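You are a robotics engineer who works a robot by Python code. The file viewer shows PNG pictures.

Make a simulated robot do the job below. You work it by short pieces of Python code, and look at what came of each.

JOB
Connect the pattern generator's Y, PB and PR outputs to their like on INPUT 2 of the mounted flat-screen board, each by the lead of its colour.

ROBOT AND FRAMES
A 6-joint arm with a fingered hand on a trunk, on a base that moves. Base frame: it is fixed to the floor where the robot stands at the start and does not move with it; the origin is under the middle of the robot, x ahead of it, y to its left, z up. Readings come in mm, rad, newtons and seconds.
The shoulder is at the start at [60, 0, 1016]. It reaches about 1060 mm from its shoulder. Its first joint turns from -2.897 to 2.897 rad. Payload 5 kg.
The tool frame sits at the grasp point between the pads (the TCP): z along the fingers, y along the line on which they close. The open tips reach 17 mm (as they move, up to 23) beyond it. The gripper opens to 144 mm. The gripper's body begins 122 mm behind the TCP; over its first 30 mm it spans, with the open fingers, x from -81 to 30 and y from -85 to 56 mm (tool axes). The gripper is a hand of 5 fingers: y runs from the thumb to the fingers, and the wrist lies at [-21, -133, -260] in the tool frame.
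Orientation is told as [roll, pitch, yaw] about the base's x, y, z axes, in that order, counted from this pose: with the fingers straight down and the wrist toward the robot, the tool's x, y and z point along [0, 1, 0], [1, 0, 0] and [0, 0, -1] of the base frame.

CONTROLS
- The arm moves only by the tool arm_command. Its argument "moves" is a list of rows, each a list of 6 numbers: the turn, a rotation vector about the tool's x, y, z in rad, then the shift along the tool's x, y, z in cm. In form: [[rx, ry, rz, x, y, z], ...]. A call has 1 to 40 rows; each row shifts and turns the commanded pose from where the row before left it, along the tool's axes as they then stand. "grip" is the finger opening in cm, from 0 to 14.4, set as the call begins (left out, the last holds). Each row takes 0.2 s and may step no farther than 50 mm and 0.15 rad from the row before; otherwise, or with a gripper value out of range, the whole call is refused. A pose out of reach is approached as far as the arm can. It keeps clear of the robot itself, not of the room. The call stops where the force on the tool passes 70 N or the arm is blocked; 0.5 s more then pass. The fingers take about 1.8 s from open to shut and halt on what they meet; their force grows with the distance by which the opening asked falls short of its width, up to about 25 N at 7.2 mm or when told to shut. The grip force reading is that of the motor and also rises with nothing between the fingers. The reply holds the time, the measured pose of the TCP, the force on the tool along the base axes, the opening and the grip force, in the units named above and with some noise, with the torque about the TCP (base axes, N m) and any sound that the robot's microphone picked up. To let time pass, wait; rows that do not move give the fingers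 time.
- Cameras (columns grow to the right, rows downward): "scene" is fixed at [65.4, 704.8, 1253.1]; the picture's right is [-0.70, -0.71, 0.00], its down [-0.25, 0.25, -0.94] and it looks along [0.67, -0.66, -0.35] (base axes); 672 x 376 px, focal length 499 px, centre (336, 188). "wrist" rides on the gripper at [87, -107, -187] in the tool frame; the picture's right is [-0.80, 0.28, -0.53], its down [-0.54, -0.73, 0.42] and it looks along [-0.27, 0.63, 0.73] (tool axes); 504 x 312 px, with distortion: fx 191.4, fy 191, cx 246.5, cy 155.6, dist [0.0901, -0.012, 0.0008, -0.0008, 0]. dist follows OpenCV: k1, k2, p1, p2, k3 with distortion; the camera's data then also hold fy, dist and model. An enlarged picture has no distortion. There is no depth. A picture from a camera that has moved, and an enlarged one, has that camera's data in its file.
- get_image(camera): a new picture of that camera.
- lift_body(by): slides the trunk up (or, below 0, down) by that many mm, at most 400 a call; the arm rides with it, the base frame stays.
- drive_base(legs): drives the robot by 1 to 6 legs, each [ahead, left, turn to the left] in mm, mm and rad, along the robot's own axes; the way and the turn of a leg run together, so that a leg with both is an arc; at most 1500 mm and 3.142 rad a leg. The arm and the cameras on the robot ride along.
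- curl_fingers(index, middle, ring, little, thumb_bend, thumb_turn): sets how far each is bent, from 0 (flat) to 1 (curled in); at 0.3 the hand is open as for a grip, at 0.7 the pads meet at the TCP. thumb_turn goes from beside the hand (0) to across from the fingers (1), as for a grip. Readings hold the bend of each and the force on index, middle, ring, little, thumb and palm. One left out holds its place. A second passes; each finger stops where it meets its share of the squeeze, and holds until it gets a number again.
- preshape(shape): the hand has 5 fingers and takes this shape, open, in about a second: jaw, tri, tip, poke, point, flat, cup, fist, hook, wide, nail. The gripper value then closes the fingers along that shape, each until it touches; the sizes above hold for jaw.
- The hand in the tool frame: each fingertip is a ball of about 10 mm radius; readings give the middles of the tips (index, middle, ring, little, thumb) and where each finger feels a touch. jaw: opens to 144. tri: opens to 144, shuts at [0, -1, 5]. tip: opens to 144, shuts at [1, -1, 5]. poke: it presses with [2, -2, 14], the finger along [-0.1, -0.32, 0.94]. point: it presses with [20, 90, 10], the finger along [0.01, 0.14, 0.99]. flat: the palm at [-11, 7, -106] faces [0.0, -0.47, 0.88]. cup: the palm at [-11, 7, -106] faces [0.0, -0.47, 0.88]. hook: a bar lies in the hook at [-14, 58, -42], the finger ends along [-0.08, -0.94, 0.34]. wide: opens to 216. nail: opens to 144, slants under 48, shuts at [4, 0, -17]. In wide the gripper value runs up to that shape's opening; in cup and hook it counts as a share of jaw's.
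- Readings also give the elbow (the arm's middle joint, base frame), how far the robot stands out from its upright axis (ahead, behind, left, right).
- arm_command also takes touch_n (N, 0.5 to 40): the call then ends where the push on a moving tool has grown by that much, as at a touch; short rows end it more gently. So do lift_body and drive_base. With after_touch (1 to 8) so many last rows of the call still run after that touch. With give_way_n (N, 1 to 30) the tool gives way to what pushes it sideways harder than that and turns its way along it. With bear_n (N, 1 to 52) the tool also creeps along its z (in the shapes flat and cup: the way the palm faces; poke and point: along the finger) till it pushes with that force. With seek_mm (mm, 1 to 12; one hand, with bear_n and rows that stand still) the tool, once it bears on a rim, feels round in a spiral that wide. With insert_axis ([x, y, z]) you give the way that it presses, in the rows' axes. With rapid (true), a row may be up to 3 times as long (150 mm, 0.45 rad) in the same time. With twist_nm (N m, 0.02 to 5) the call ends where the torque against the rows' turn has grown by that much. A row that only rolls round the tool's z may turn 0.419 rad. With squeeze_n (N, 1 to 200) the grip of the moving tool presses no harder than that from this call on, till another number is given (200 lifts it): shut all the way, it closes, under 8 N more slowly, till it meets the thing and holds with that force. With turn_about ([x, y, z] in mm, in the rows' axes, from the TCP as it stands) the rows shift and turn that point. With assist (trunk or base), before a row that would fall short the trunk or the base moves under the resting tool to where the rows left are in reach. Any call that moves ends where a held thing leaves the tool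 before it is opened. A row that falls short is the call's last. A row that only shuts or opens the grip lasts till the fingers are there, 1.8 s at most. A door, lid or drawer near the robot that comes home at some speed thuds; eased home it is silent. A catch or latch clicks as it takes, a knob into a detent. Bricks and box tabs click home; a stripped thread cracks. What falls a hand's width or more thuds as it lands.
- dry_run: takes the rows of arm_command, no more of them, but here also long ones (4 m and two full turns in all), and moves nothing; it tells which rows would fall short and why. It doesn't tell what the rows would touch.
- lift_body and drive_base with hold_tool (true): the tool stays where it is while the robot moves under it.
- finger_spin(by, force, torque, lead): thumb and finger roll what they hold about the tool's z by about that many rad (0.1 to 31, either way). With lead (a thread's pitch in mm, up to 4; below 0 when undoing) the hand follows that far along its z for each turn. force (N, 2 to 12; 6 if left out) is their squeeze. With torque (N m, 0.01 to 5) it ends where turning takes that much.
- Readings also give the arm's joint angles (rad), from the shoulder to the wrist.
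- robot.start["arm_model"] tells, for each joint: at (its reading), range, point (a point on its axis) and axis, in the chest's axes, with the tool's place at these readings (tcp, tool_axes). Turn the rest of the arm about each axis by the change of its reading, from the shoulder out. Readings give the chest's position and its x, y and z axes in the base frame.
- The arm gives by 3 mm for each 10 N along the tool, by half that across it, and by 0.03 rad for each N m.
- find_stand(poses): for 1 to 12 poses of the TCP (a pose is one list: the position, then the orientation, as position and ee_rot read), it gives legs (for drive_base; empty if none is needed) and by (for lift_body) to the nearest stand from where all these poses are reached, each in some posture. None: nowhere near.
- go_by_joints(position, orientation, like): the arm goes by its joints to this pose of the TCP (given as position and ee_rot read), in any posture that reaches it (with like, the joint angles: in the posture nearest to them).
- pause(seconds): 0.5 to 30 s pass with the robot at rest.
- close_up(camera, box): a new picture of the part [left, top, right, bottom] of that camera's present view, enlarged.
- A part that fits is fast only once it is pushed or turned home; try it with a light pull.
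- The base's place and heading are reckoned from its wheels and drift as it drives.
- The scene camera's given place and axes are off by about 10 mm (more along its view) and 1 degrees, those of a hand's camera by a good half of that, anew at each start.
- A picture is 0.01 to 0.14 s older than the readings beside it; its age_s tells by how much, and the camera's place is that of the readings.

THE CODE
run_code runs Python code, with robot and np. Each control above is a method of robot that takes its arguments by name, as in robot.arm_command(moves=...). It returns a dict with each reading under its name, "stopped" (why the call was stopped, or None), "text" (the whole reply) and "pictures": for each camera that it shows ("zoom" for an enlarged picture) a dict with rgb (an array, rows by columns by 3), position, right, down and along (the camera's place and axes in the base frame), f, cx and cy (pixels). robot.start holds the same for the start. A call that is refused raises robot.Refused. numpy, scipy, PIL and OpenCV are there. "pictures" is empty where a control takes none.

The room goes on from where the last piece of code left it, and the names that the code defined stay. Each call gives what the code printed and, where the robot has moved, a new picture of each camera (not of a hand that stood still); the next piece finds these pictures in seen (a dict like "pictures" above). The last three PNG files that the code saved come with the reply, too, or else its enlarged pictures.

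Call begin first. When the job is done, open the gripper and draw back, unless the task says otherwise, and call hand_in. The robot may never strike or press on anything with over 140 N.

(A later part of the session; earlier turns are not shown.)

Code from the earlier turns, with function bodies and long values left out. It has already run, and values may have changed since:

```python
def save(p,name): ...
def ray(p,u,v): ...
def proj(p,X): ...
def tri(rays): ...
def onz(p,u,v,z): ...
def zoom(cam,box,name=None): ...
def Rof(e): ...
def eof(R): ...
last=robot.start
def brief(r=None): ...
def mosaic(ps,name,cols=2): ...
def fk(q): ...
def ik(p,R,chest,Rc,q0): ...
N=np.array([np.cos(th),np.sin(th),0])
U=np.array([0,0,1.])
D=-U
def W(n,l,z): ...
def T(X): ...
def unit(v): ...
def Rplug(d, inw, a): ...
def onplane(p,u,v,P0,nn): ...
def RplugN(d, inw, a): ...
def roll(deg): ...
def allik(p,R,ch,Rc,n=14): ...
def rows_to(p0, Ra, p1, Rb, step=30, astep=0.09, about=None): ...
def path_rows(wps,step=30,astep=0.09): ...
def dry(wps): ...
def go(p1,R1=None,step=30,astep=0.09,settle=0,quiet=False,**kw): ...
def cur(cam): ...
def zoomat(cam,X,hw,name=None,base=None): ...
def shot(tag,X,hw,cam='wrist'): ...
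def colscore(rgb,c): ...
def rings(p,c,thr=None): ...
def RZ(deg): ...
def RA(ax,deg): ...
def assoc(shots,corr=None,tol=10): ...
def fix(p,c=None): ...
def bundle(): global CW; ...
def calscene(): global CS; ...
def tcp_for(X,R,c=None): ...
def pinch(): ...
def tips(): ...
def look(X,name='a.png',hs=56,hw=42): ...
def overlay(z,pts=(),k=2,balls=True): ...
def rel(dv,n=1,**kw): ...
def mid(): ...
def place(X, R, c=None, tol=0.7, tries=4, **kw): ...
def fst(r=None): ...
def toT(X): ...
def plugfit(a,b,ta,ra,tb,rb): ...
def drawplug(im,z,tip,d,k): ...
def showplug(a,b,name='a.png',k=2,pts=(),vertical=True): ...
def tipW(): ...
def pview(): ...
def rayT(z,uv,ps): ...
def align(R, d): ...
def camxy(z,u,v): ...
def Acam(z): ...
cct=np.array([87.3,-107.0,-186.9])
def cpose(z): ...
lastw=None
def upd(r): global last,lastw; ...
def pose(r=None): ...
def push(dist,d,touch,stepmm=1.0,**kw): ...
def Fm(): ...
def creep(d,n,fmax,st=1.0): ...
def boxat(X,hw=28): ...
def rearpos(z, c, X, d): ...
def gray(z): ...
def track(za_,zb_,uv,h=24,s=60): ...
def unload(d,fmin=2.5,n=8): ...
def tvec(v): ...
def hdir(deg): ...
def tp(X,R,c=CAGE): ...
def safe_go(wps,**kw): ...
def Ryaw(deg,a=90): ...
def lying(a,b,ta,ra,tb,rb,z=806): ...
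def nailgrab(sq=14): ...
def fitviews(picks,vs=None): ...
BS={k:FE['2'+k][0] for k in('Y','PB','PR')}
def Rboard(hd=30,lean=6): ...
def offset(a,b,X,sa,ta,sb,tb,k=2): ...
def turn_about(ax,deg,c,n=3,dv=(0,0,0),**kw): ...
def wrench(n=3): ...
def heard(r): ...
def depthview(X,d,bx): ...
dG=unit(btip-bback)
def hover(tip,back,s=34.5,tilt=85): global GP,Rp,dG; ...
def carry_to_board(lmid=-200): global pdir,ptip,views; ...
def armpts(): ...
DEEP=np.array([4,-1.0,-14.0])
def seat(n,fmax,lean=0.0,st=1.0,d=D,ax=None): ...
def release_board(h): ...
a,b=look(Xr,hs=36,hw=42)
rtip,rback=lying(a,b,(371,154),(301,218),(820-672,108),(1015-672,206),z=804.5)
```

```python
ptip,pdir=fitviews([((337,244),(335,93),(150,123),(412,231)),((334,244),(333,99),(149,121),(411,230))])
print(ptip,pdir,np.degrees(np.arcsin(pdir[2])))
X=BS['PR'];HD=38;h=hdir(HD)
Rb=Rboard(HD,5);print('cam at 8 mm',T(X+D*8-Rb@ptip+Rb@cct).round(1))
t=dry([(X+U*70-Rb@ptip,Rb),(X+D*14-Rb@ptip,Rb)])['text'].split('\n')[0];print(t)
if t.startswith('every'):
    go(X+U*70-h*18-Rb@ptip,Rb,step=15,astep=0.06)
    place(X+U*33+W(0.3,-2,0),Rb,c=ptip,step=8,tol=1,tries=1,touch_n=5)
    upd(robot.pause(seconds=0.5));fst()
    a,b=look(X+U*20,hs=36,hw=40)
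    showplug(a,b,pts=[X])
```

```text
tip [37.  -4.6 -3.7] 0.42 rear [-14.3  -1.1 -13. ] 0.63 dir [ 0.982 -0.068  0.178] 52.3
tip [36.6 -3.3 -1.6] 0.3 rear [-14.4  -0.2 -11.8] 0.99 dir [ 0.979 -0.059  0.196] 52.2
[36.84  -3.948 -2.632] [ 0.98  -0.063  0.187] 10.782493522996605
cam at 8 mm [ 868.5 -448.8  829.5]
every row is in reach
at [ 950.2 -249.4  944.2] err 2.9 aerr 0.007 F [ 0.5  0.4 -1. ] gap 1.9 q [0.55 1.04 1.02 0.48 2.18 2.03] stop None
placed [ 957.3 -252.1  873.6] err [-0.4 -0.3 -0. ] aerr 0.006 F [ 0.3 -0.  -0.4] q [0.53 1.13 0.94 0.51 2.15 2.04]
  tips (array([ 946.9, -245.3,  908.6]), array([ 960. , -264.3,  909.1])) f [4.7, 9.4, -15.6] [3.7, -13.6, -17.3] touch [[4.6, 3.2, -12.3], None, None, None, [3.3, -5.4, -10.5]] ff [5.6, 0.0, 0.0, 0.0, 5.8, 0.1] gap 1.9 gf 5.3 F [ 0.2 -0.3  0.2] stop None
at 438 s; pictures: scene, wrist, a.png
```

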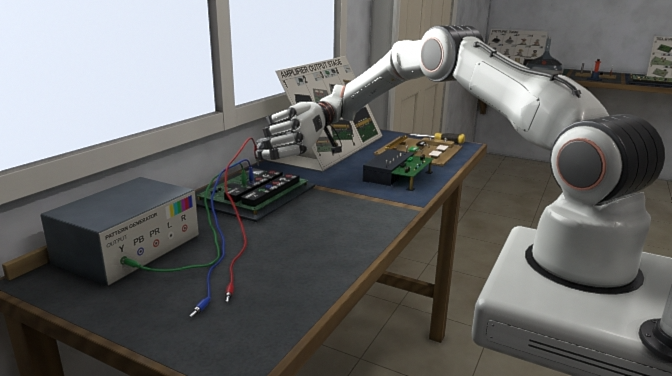

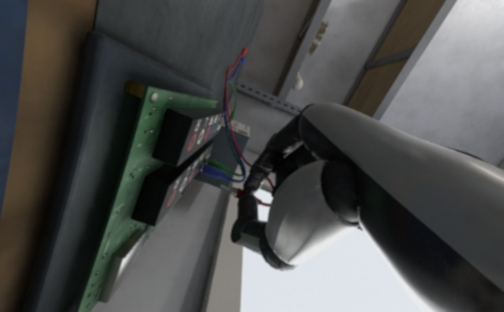

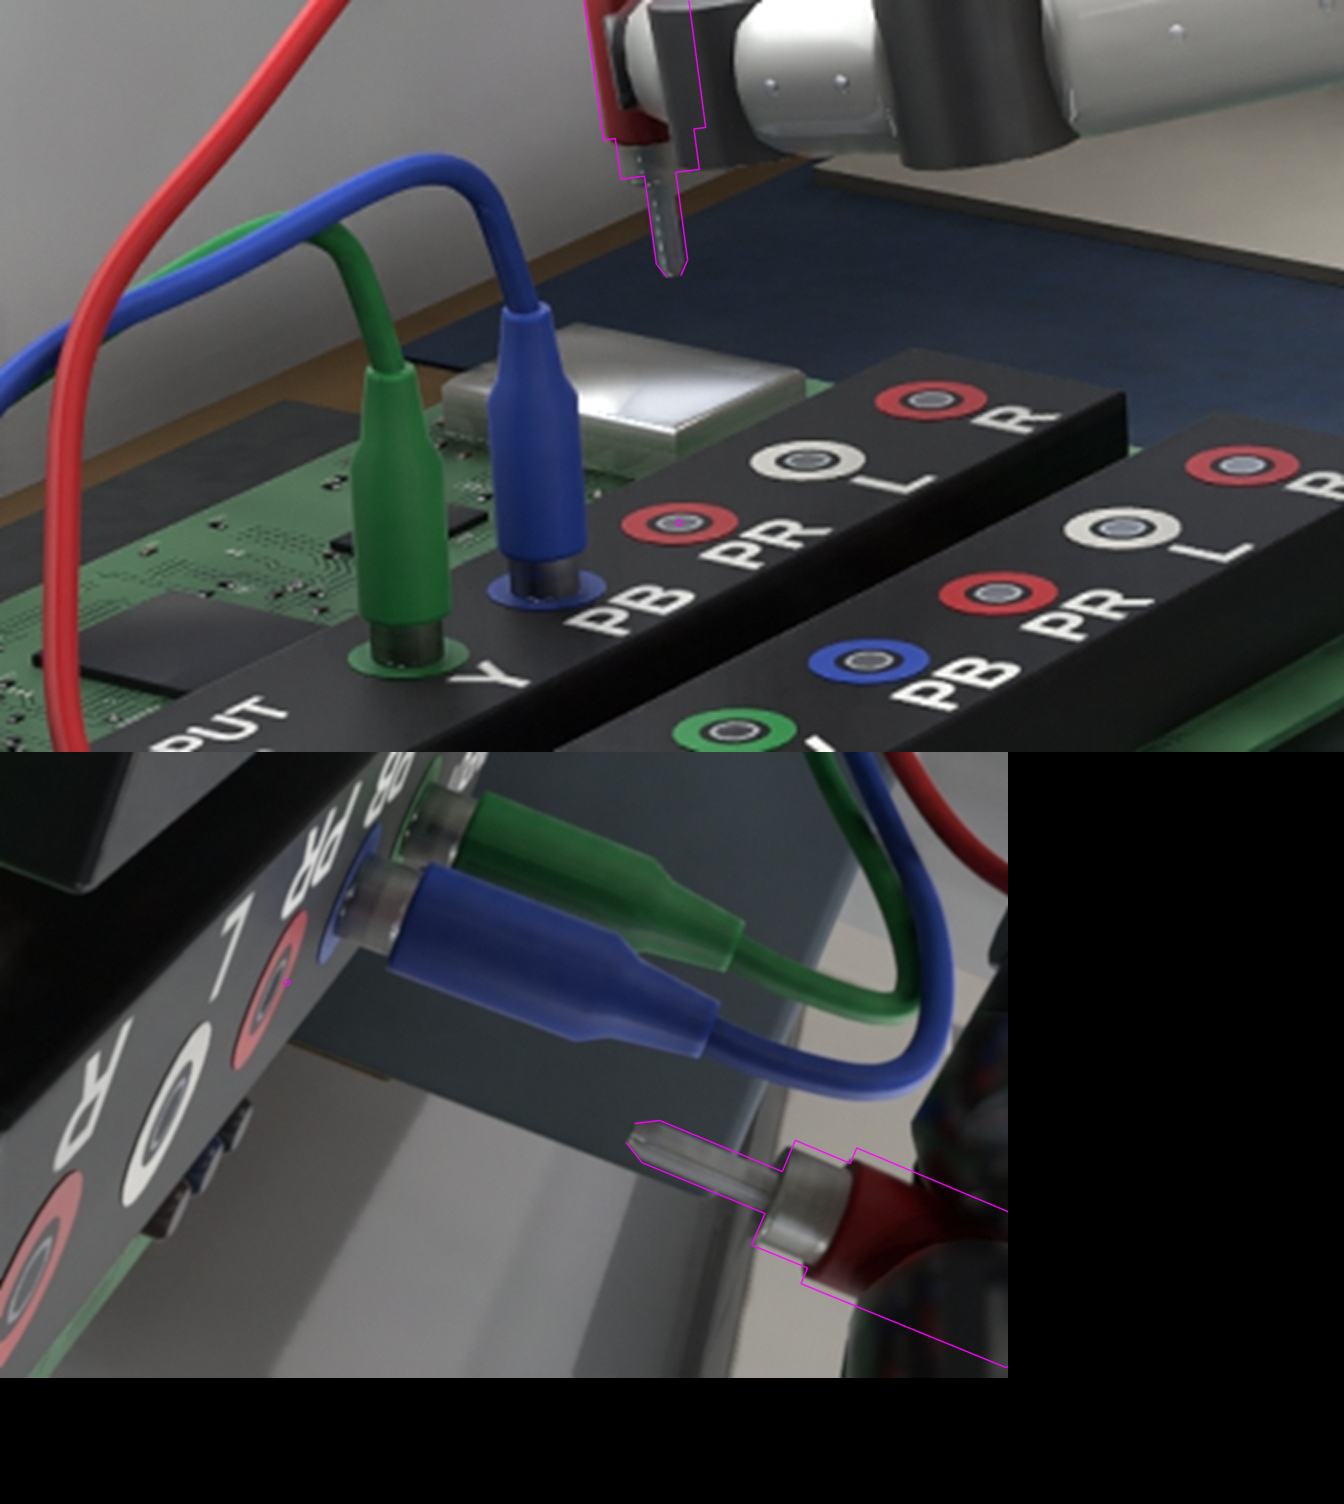

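```python
off=offset(a,b,X,(679,523),(674,276),(269,990-752),(630,1133-752))
rel(U*11-off,n=6,settle=3,touch_n=4)
a,b=look(X+U*8,hs=28,hw=30)
mosaic([overlay(a,[],2,False),overlay(b,[],2,False)],'a.png',1)
```

```text
tip - socket [-0.25 -0.74 33.86] [0.28, 0.28] by readings [ 0.6 -1.9 33. ]
at [ 963.  -241.3  886.3] F [ 0.3 -0.  -0.4] gap 1.9 ff [5.8, 0.1, 0.1, 0.1, 5.6, 0.0] stop None {}
at 440 s; pictures: scene, wrist, a.png
```

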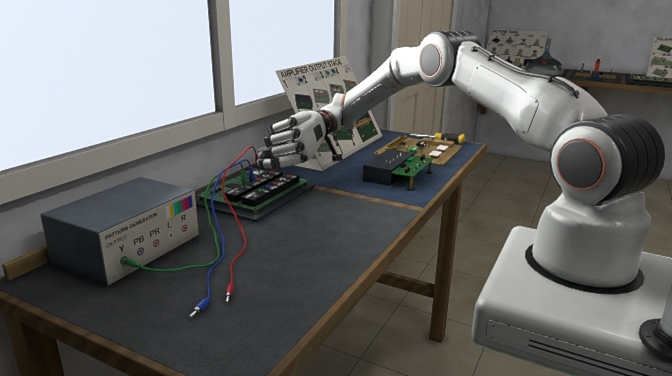

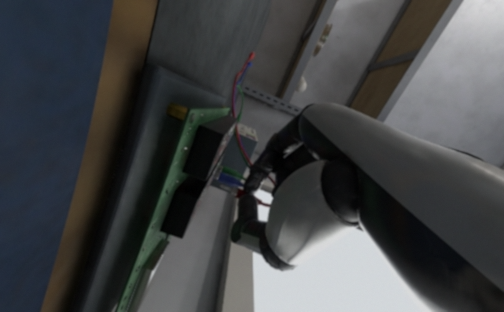

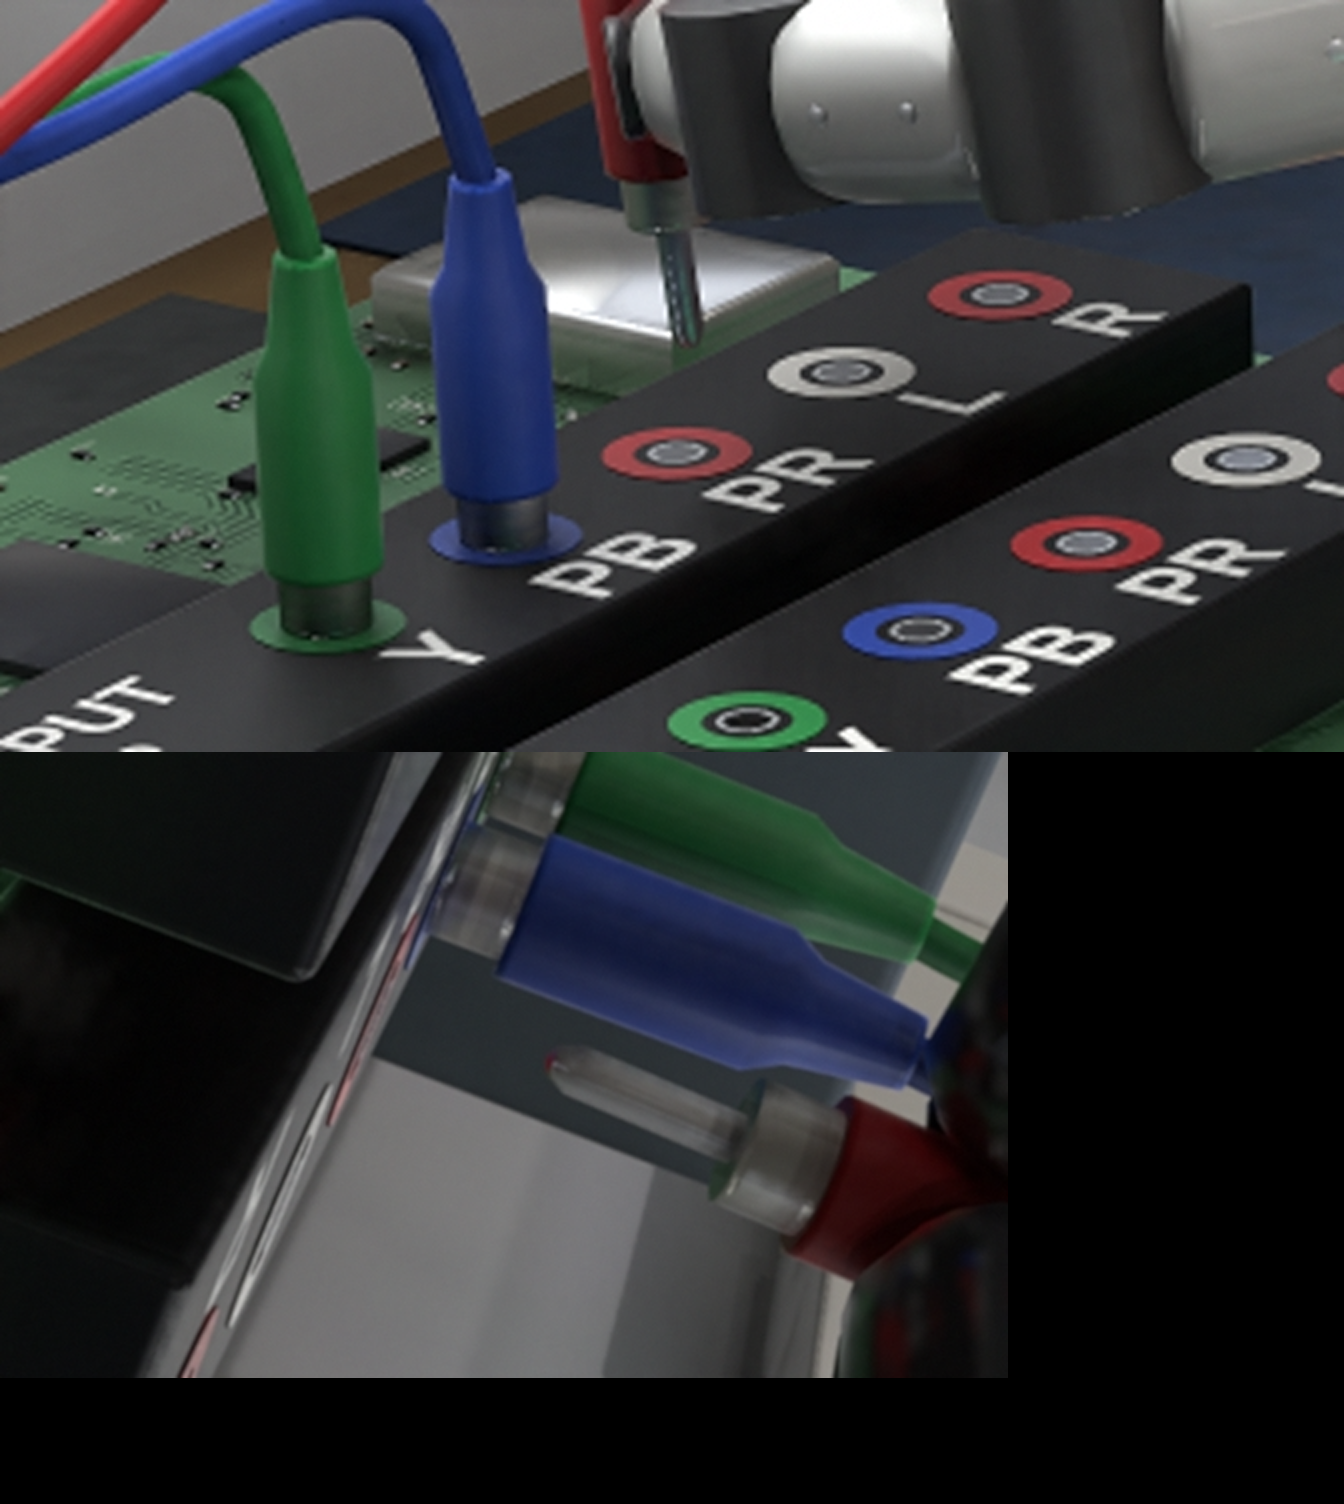

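```python
off=offset(a,b,X,(677,453),(688,345),(374,1021-752),(548,1062-752))
rel(U*2.5-off,n=6,settle=3,touch_n=3)
a,b=look(X+U*4,hs=20,hw=30)
mosaic([a,b],'a.png')
```

```text
tip - socket [-1.84 -0.14 11.78] [0.06, 0.06] by readings [-1.9 -0.5 10.8]
at [ 967.5 -241.5  877.8] F [-0.1 -0.  -0.3] gap 1.4 ff [5.3, 0.0, 0.1, 0.0, 5.5, 0.0] stop None {}
at 442 s; pictures: scene, wrist, a.png
```

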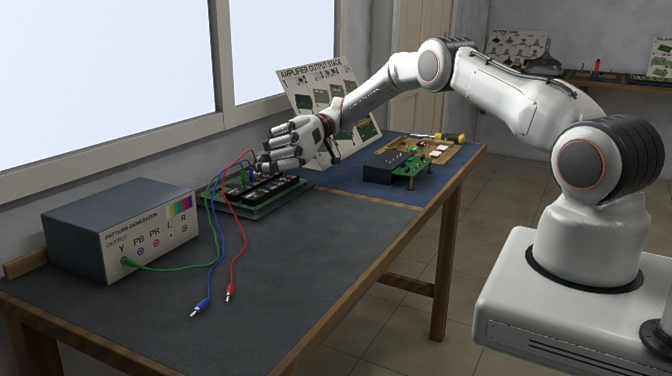

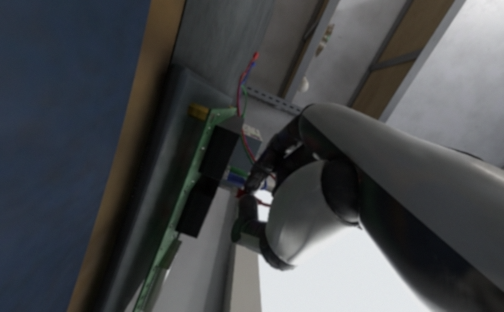

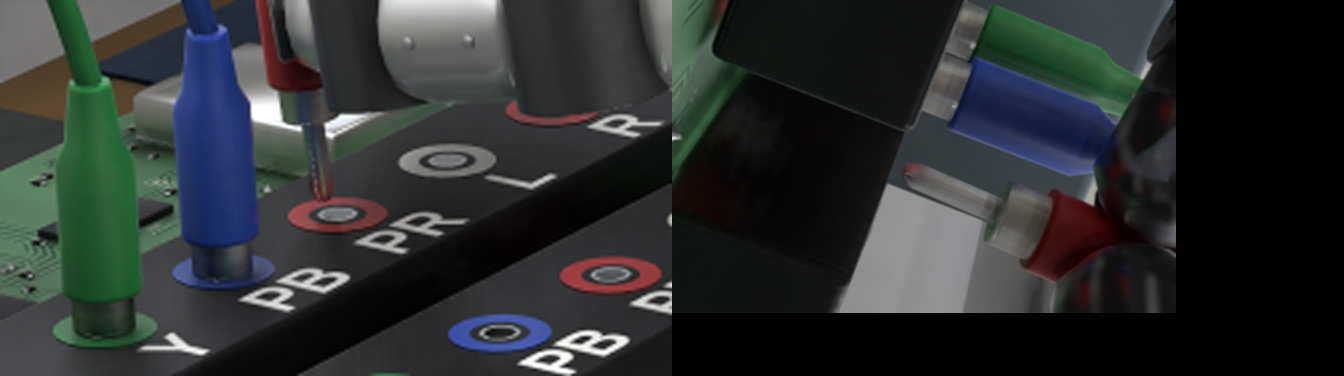

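```python
def offset2(items,X):
    rs=[]
    for z,ref,s,t in items:
        o,d=ray(z,*s);sh=ref-(o+d*((ref-o)@d))
        o2,d2=ray(z,*t);rs.append((o2+sh,d2))
    P,e=tri(rs);print('tip - socket',T(P-X).round(2),e,'by readings',T(tipW()-X).round(1));return P-X
JB=BS['PB']+U*5.5
off=offset2([(a,X,(338,215),(323,201)),(b,JB,(960-672,96),(905-672,172))],X)
e=-off.copy();e[2]=0
rel(e*0.9+D*0.5,n=2,settle=4,touch_n=3)
a,b=look(X+U*4,hs=20,hw=30)
mosaic([a,b],'a.png')
```

```text
tip - socket [2.57 0.1  1.48] [0.3, 0.3] by readings [ 2.6 -0.7  2.3]
at [ 966.2 -241.6  875.9] F [-0.1 -0.1  0.1] gap 1.4 ff [5.2, 0.0, 0.1, 0.1, 5.5, 0.1] stop None {}
at 444 s; pictures: scene, wrist, a.png
```

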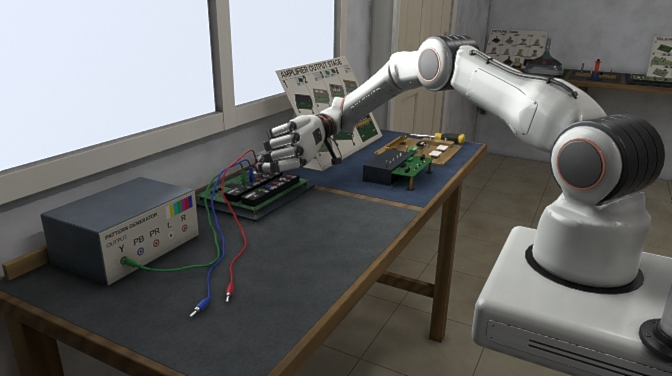

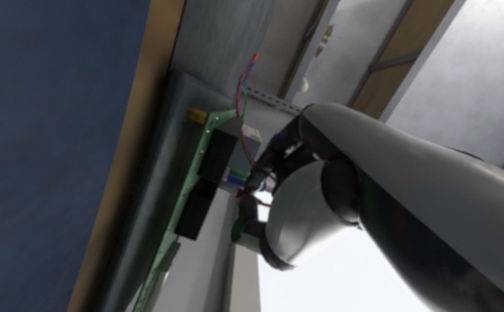

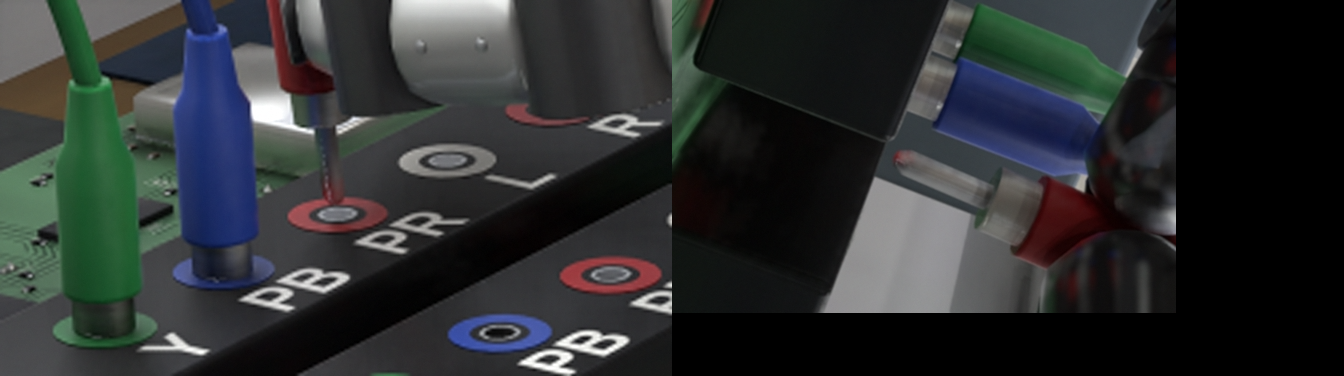

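```python
push(6.5,D,3,settle=3);print('cam',T(lastw['position']))
a,b=look(X+U*4,hs=28,hw=30)
if tipW()[2]<X[2]-3:
    turn_about(np.cross(U,hdir(HD+15)),-1.5,ptip-pdir*3,n=2,touch_n=4)
    seat(6,3.5)
a2,b2=look(X+U*4,hs=28,hw=30)
mosaic([a,b,a2,b2],'a.png')
```

```text
at [ 964.5 -242.2  870.6] F [0.3 0.2 2.8] gap 1.4 ff [10.1, 0.0, 0.0, 0.1, 10.6, 0.0] stop stopped in row 9: the force on the tool changed by as much as was asked; the commanded pose now lies on the row's line, as far along as the tool got {}
   tip [ 956.2 -251.9  835.7]
cam [ 869.468 -450.837  832.8  ]
tip [ 956.7 -249.9  837.1] F [ 0.5 -0.5 -0.1] None
tip [ 957.3 -249.8  836.5] F [ 0.3 -0.4  2.1] Tq 0.08 camz 828.1 ff 8.7 9.5 x 5.1 3.2 tz -9.5 -8.4 gap 1.2  []
tip [ 957.5 -252.3  834.7] F [0.6 0.  2.8] Tq 0.07 camz 826.7 ff 9.6 10.4 x 5.1 3.2 tz -10.5 -8.8 gap 1.2  []
tip [ 956.7 -251.9  834.8] F [ 0.8 -0.   3.8] Tq 0.04 camz 826.3 ff 9.6 10.4 x 5.1 3.2 tz -10.5 -8.4 gap 1.2  []
at 450 s; pictures: scene, wrist, a.png
```

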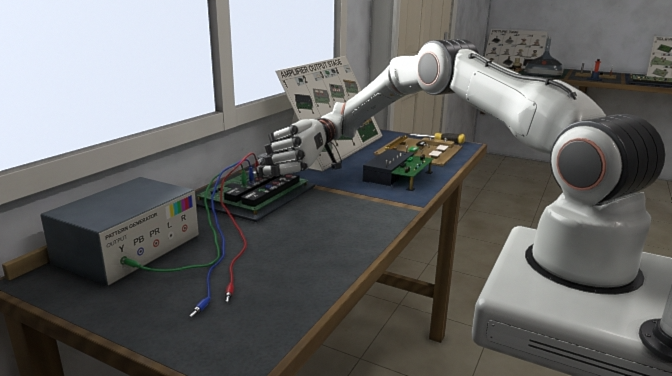

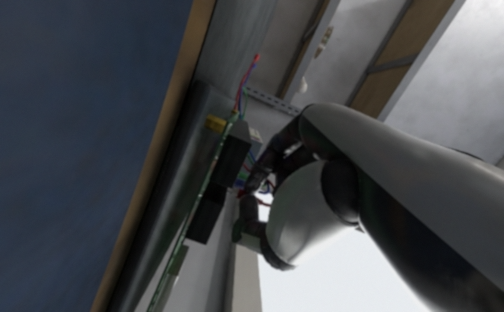

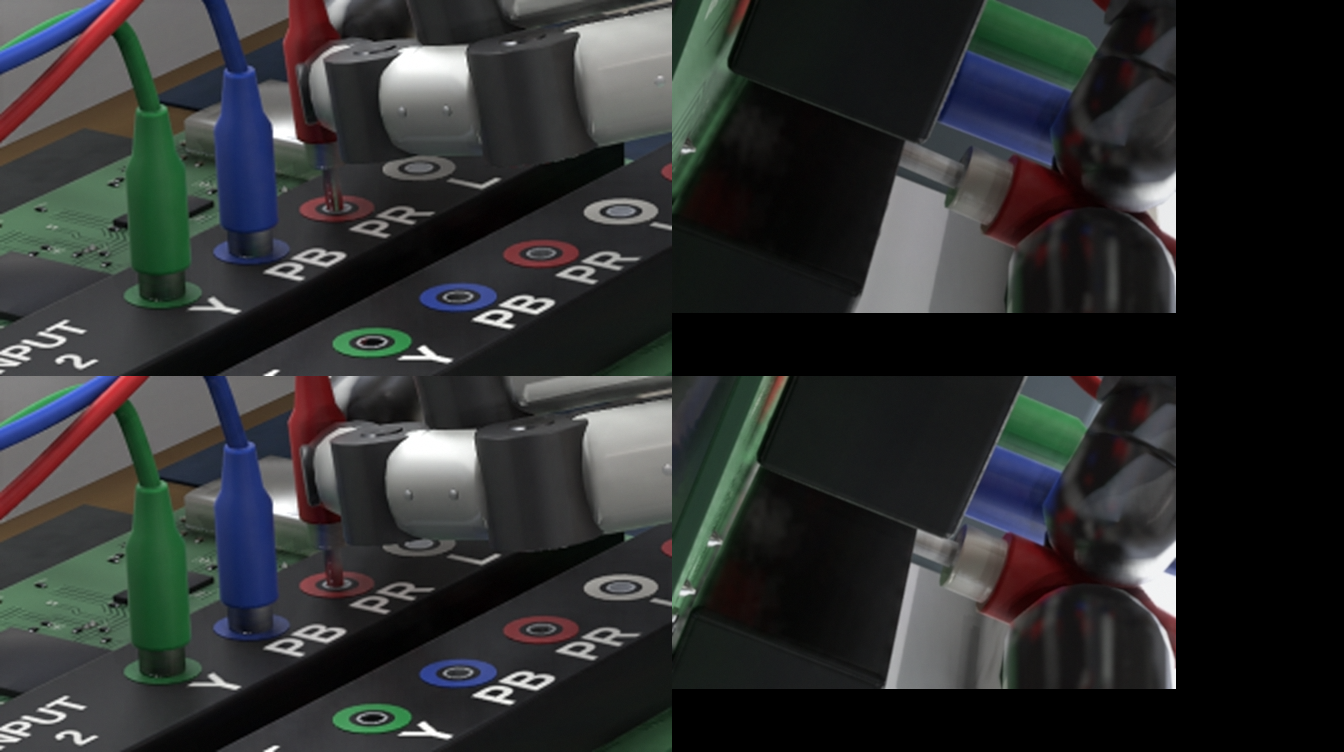

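```python
seat(3,5.0)
rel(U*1.5,n=1,settle=2)
upd(robot.arm_command(moves=[[0]*6]*3,grip=0,squeeze_n=4))
upd(robot.arm_command(moves=[[0]*6]*6,grip=2.1,squeeze_n=200));fst()
rel(-h*6+U*3,n=3,touch_n=4)
rel(-h*14+U*25,n=6,settle=3,touch_n=4)
a,b=look(X+U*25,hs=36,hw=40)
mosaic([overlay(a,[X],2,False),overlay(b,[X],2,False)],'a.png',1)
```

```text
tip [ 957. -252.  835.] F [ 0.5 -0.1  4.4] Tq 0.08 camz 826.5 ff 9.6 10.2 x 5.1 3.2 tz -10.1 -8.2 gap 1.2  []
tip [ 957.6 -249.7  832.2] F [ 1.6 -1.4  3.6] Tq 0.1 camz 824.1 ff 9.4 11.7 x 5.1 3.2 tz -11.0 -8.2 gap 1.0  []
tip [ 957.9 -249.7  831.9] F [ 0.5 -1.5  5.2] Tq 0.08 camz 823.7 ff 10.1 11.2 x 5.1 3.2 tz -10.5 -8.8 gap 1.5  []
at [ 965.2 -240.6  867.2] F [ 1.8 -1.8  1.6] gap 1.1 ff [9.6, 0.0, 0.0, 0.0, 12.5, 0.0] stop None {}
  tips (array([ 939.1, -234. ,  867.9]), array([ 964.7, -270.6,  866.3])) f [3.4, 22.2, -15.1] [3.6, -22.5, -17.6] touch None ff [0.0, 0.0, 0.1, 0.0, 0.1, 0.0] gap 20.8 gf 0.1 F [ 0.2 -0.4  0.3] stop None
at [ 959.1 -246.2  869.9] F [-0.3  0.1  0.4] gap 20.8 ff [0.0, 0.0, 0.0, 0.0, 0.0, 0.0] stop None {}
at [ 947.7 -255.8  894. ] F [-0.  -0.3  0.2] gap 20.8 ff [0.0, 0.0, 0.0, 0.0, 0.0, 0.1] stop None {}
at 460 s; pictures: scene, wrist, a.png
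```

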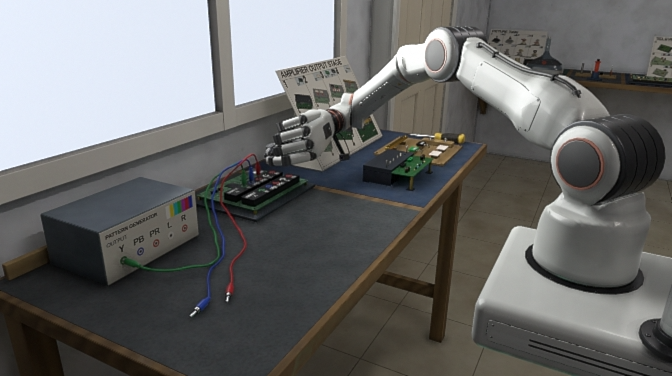

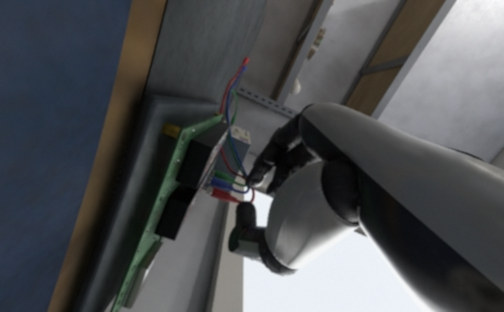

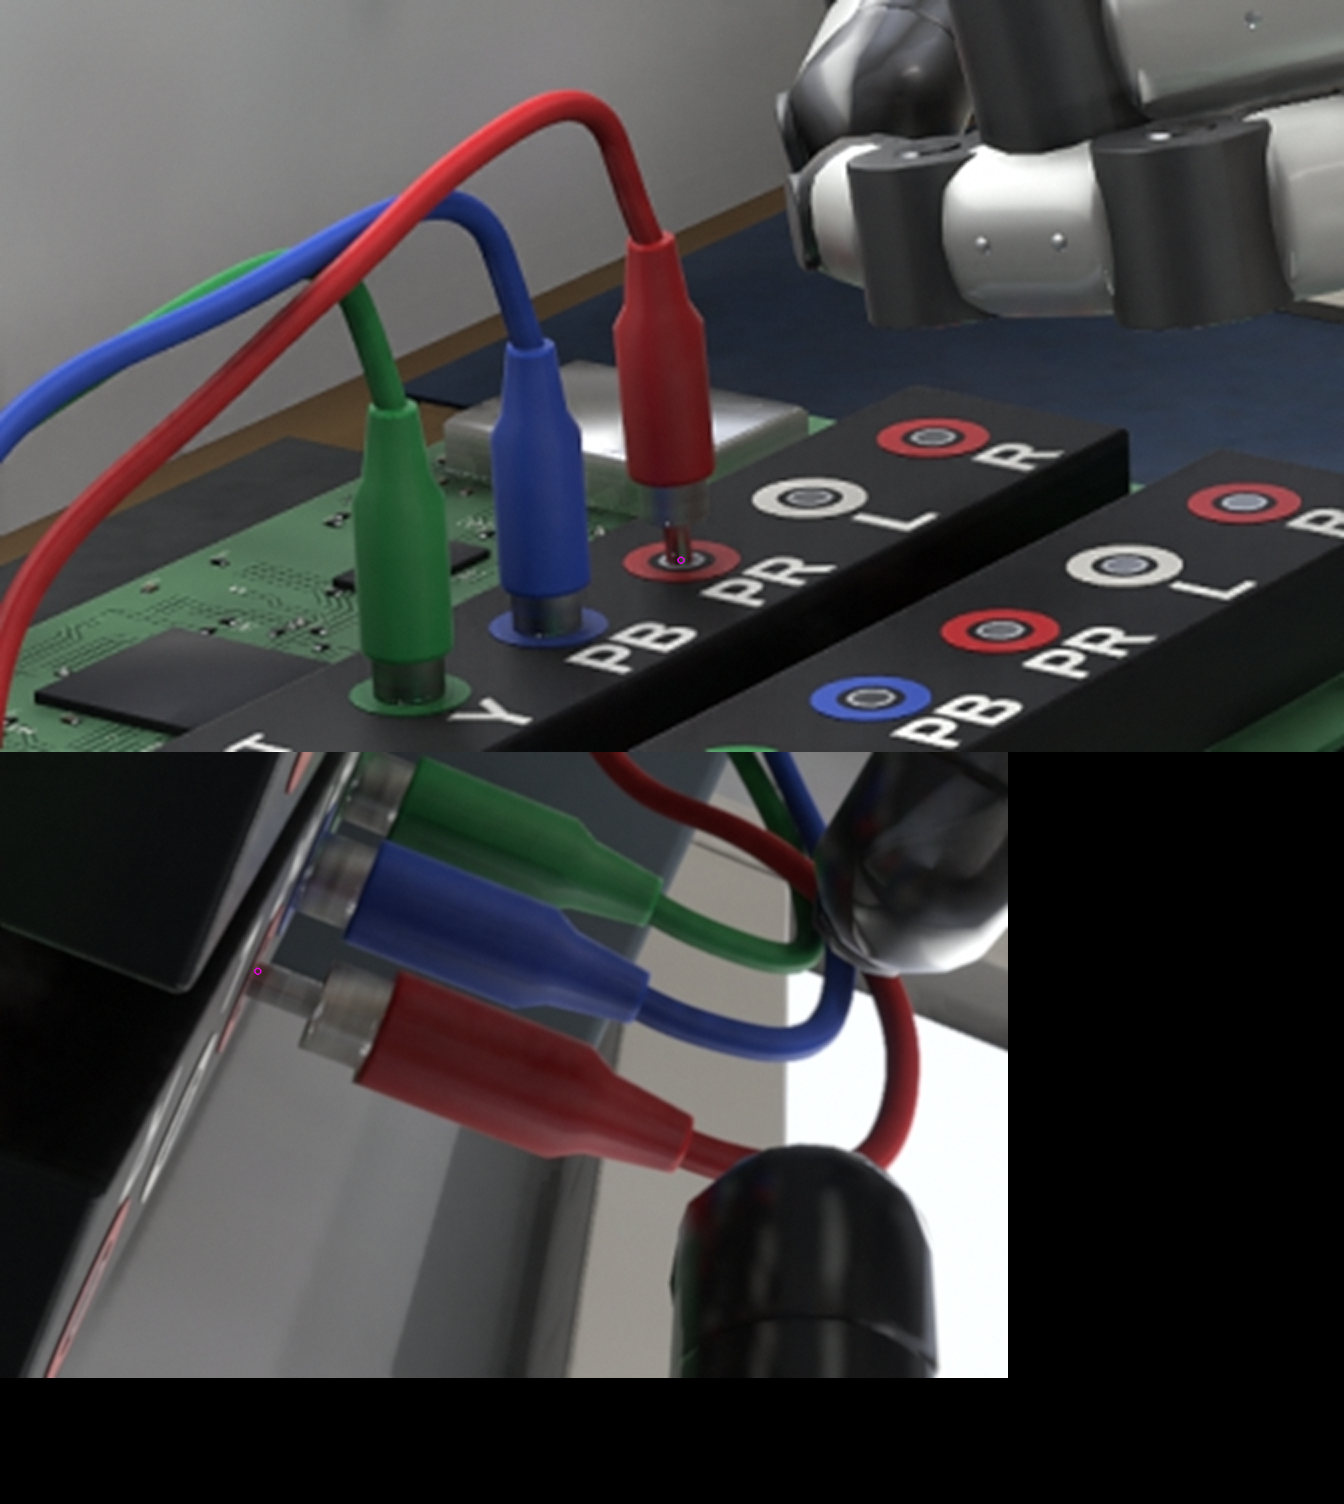

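```python
rearoff=offset(a,b,X,(681,561),(651,239),(250,978-752),(685,1144-752))
ax=unit(rearoff);G=X+rearoff-ax*6.0
HD=42;h=hdir(HD);pdir=unit([0.985,-0.03,0.168]);ptip=DEEP+pdir*35;Rb=Rboard(HD,7)
BIAS=W(0.8,-0.6,0)
print('G',T(G))
go(G+BIAS-h*22+U*5-Rb@DEEP,Rb,step=8,astep=0.04)
place(G+BIAS-h*15,Rb,c=DEEP,tol=1,tries=1,step=5)
place(G+BIAS,Rb,c=DEEP,tol=1,tries=1,step=3,touch_n=3);fst()
a,b=look(G,hs=28,hw=36)
mosaic([overlay(a,[G],1),overlay(b,[G],1)],'a.png')
```

```text
tip - socket [ 0.65  2.55 44.77] [0.3, 0.3] by readings [-16.6 -14.4  18.2]
G [ 957.156 -248.25   879.395]
at [ 952.1 -251.8  884.6] err 1.4 aerr 0.004 F [ 1.6  0.7 -0.4] gap 20.8 q [0.55 1.19 0.87 0.39 2.23 1.95] stop None
placed [ 947.3 -259.6  879.5] err [-0.5  0.7 -0.2] aerr 0.005 F [ 0.4 -0.   0. ] q [0.54 1.22 0.84 0.41 2.22 1.96]
placed [ 958.3 -247.2  879. ] err [-0.3 -1.7  0.4] aerr 0.004 F [ 0.2 -0.2  0. ] q [0.52 1.23 0.81 0.44 2.2  2.  ]
  tips (array([ 942.2, -230.5,  879.9]), array([ 970.1, -265.4,  880.4])) f [3.4, 22.2, -15.1] [3.6, -22.5, -17.6] touch None ff [0.0, 0.1, 0.2, 0.0, 0.0, 0.0] gap 20.8 gf 0.0 F [ 0.2 -0.2  0. ] stop None
at 464 s; pictures: scene, wrist, a.png
```

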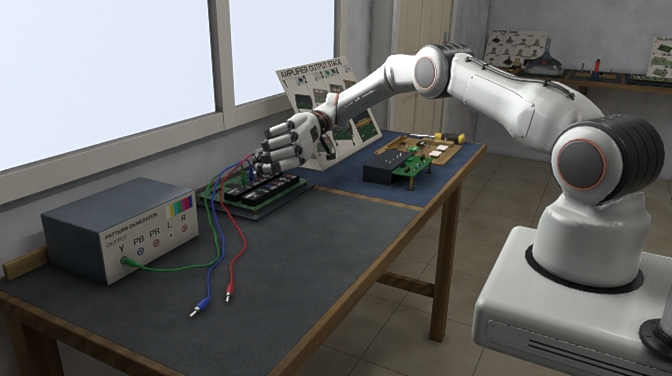

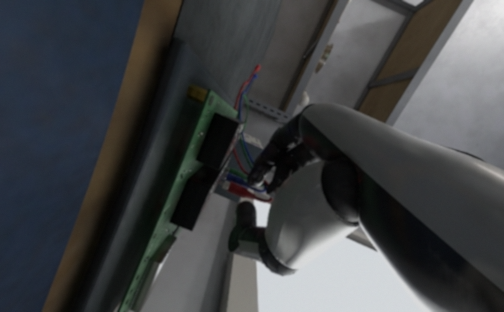

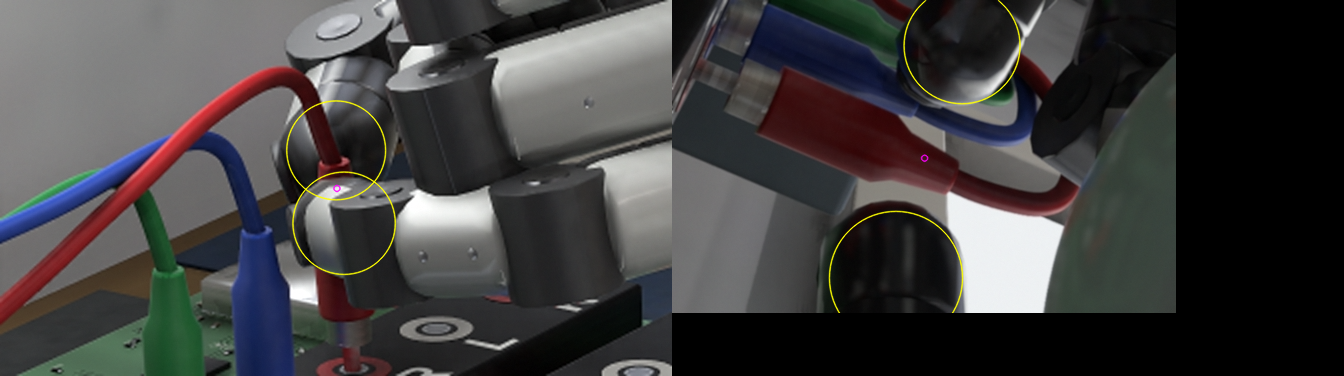

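```python
rel(U*1.0,n=1,settle=2)
upd(robot.arm_command(moves=[[0]*6]*6,grip=0,squeeze_n=6));fst()
upd(robot.arm_command(moves=[[0]*6]*5,grip=0,squeeze_n=13));fst()
rel(-h*1.5,n=1,settle=2)
bx=boxat(X+U*22,36)
s=seat(18,18);fst()
i1,z1=depthview(X,D,bx)
a,b=look(G,hs=28,hw=36)
mosaic([i1,b],'a.png')
```

```text
at [ 968.8 -236.9  879.6] F [-0.2 -0.3  0.1] gap 20.8 ff [0.0, 0.0, 0.0, 0.1, 0.1, 0.1] stop None {}
  tips (array([ 949. , -239.6,  879.1]), array([ 965.3, -259.5,  882.2])) f [5.1, 11.0, -15.8] [2.5, -14.7, -17.7] touch [[6.3, 2.4, -15.4], None, None, None, [3.0, -6.4, -16.4]] ff [4.7, 0.0, 0.0, 0.0, 3.8, 0.0] gap 4.2 gf 5.5 F [-0.2  0.2  0.1] stop None
  tips (array([ 948.9, -241. ,  879.8]), array([ 965.2, -260.9,  882.8])) f [5.1, 11.0, -15.8] [2.5, -14.7, -17.7] touch [[6.5, 2.8, -14.7], None, None, None, [3.0, -6.1, -16.1]] ff [6.2, 0.0, 0.0, 0.1, 5.3, 0.0] gap 2.7 gf 6.1 F [-0.7  0.6  0.6] stop None
at [ 966.9 -238.9  880.8] F [ 0.2  0.3 -0.5] gap 2.3 ff [5.8, 0.0, 0.0, 0.0, 5.0, 0.0] stop None {}
tip [ 954.1 -252.8  845.6] F [-0.4  0.5  1.7] Tq 0.04 camz 848.7 ff 6.4 5.0 x 4.6 2.5 tz -14.4 -15.7 gap 2.3  []
tip [ 952.9 -252.6  844.8] F [-1.   1.1  4. ] Tq 0.09 camz 848.3 ff 13.5 10.5 x 4.6 2.7 tz -13.6 -16.0 gap 1.2  []
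tip [ 953.4 -252.8  844.4] F [-0.9  1.3  4.6] Tq 0.1 camz 847.9 ff 13.7 10.6 x 4.6 2.7 tz -14.3 -15.9 gap 1.2  []
tip [ 954.5 -254.1  842.5] F [-1.2  1.6  6.1] Tq 0.11 camz 845.7 ff 13.9 10.3 x 4.6 2.7 tz -13.7 -15.7 gap 1.2  []
tip [ 954.2 -254.   842.2] F [-1.1  1.4  6.6] Tq 0.13 camz 845.4 ff 14.2 10.5 x 4.6 2.7 tz -14.2 -15.6 gap 1.2  []
tip [ 954.6 -252.8  842. ] F [-1.1  1.5  7.7] Tq 0.14 camz 845.5 ff 14.6 10.6 x 4.6 2.7 tz -13.9 -15.8 gap 1.2  []
tip [ 953.9 -252.   841.9] F [-0.9  1.3  7.5] Tq 0.12 camz 845.4 ff 14.3 10.6 x 4.6 2.7 tz -13.7 -15.1 gap 1.1  []
tip [ 955.1 -251.4  842.6] F [-1.6  1.1  9.8] Tq 0.19 camz 845.6 ff 15.5 10.7 x 4.6 2.7 tz -14.0 -16.1 gap 1.2  []
tip [ 954.8 -251.5  842.2] F [-1.4  1.5 10.6] Tq 0.19 camz 845.2 ff 15.6 10.9 x 4.6 2.3 tz -14.1 -16.1 gap 1.2  []
tip [ 954.2 -251.9  841. ] F [-1.5  1.6 12.1] Tq 0.18 camz 844.0 ff 16.2 10.8 x 4.6 2.3 tz -13.4 -15.6 gap 1.1  []
tip [ 954.8 -251.8  840.7] F [-1.5  0.8 13. ] Tq 0.25 camz 843.8 ff 16.6 10.9 x 4.6 2.3 tz -13.2 -15.7 gap 1.2  []
tip [ 955.2 -252.2  838. ] F [-1.2  0.8  9.4] Tq 0.19 camz 841.2 ff 15.1 10.9 x 4.6 2.3 tz -14.1 -15.9 gap 1.1  ['heard: snap']
  tips (array([ 949.2, -241.4,  872.5]), array([ 962.5, -259.6,  875.5])) f [4.6, 10.1, -15.2] [2.3, -12.4, -18.2] touch [[6.4, 3.6, -14.1], None, None, None, [3.0, -4.7, -15.9]] ff [15.1, 0.0, 0.0, 0.0, 10.9, 0.1] gap 1.1 gf 12.7 F [-1.2  0.8  9.4] stop None
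at 480 s; pictures: scene, wrist, a.png
```

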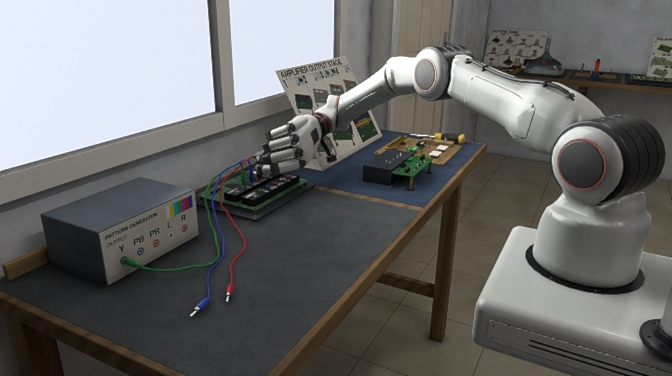

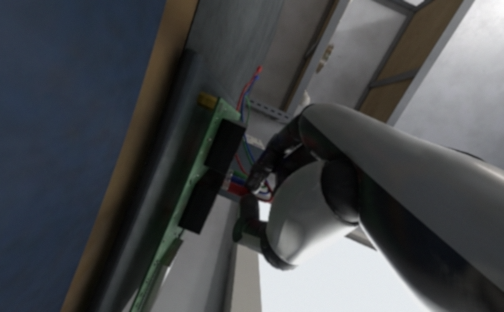

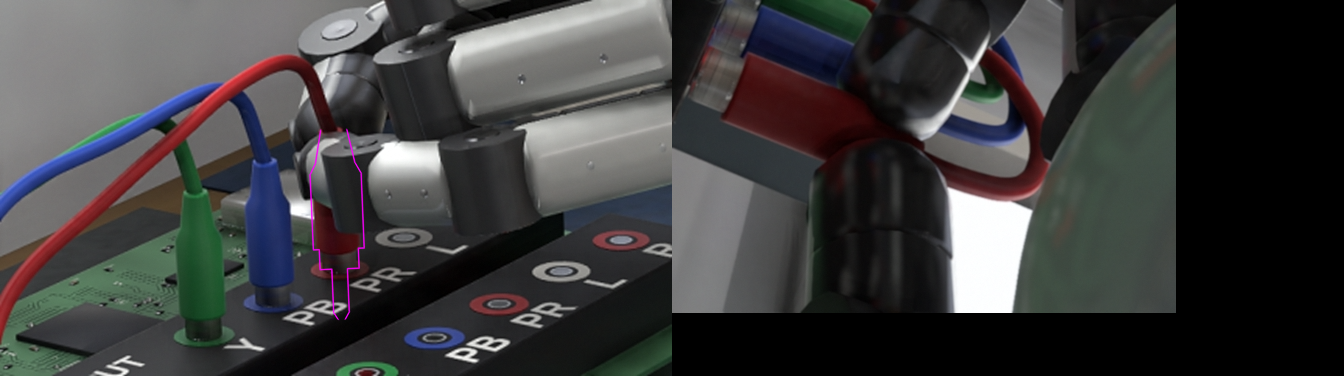

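```python
seat(2,13)
release_board(h)
a,b=look(X+U*15,hs=36,hw=36)
i1,z1=depthview(X,D,bx);mosaic([i1,b],'b.png')
ok=safe_go([(W(830,-240,980),Rplug(D,hdir(35),75)),(W(760,-230,970),Rplug(D+hdir(-110)*1.0,hdir(45)+D*1.0,85)),(W(710,-180,950),Ryaw(-55)),(W(720,-100,950),Ryaw(0))],step=20,astep=0.08,grip=2.4)
if ok:
    r=upd(robot.lift_body(by=-190,hold_tool=True));print(r['chest position'])
    ok=safe_go([(W(730,20,930),Ryaw(50)),(W(745,95,885),Ryaw(100))],step=20,astep=0.08)
    upd(robot.pause(seconds=0.5))
    s=fix(cur('scene'));print(T(onz(s,199,307,805)),T(onz(s,230,290,805)))
    a,b=look(W(735,170,805),hs=45,hw=60)
```

```text
tip [ 955.6 -251.9  837.5] F [-1.6  0.9 10.8] Tq 0.19 camz 840.9 ff 15.7 11.0 x 4.6 2.3 tz -14.6 -15.7 gap 1.2  []
tip [ 955.3 -252.1  837.2] F [-2.   1.4 12.8] Tq 0.23 camz 840.6 ff 16.5 11.0 x 4.6 2.3 tz -12.3 -16.0 gap 1.2  []
at [ 967.5 -239.5  872. ] F [-0.7  0.9  7.7] gap 1.1 ff [13.8, 0.1, 0.0, 0.0, 10.7, 0.0] stop None {}
  tips (array([ 939.9, -234.2,  873. ]), array([ 969. , -267.7,  874. ])) f [4.0, 22.0, -15.8] [3.2, -22.4, -16.7] touch None ff [0.0, 0.0, 0.0, 0.0, 0.0, 0.1] gap 22.0 gf 0.1 F [-0.   0.   0.2] stop None
at [ 961.1 -243.3  870.4] F [-0.4 -0.5  0.2] gap 22.0 ff [0.1, 0.0, 0.0, 0.0, 0.0, 0.0] stop None {}
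at [ 945.4 -257.9  878.8] F [ 0.1 -0.4  0.8] gap 22.0 ff [0.0, 0.0, 0.1, 0.0, 0.0, 0.1] stop None {}
at [ 939.4 -264.4  909.4] F [-0.  -0.5  1. ] gap 22.0 ff [0.0, 0.0, 0.1, 0.1, 0.1, 0.0] stop None {}
at [ 830.9 -240.   979.8] err 0.9 aerr 0.002 F [ 0.2 -0.6  0.2] gap 22.8 q [0.65 0.64 1.62 0.47 2.1  1.82] stop None
at [ 759.  -230.4  971.6] err 1.9 aerr 0.005 F [1.2 0.1 0.5] gap 22.8 q [ 0.49  0.44  1.58 -0.07  2.01  2.12] stop None
at [ 711.  -178.   948.1] err 2.9 aerr 0.005 F [ 0.2 -0.1  0.8] gap 22.8 q [-0.09  0.43  1.59 -1.02  2.1   1.95] stop None
at [ 718.4 -100.   950.8] err 1.8 aerr 0.003 F [ 0.9 -0.1 -1.6] gap 22.8 q [-0.36  0.21  1.88 -1.1   1.61  1.68] stop None
[212.9, -76.2, 854.1]
at [727.2  19.9 931. ] err 2.9 aerr 0.004 F [ 0.   0.7 -0.8] gap 22.8 q [-0.54 -0.04  1.75 -1.07  1.5   0.96] stop None
at [747.5  94.5 883.3] err 3.1 aerr 0.006 F [ 0.5 -0.8  0.8] gap 22.8 q [-0.46 -0.06  1.89 -0.48  0.82  0.22] stop None
[750.471 183.9   805.   ] [739.868 122.921 805.   ]
at 511 s; pictures: scene, wrist, b.png, a.png
```

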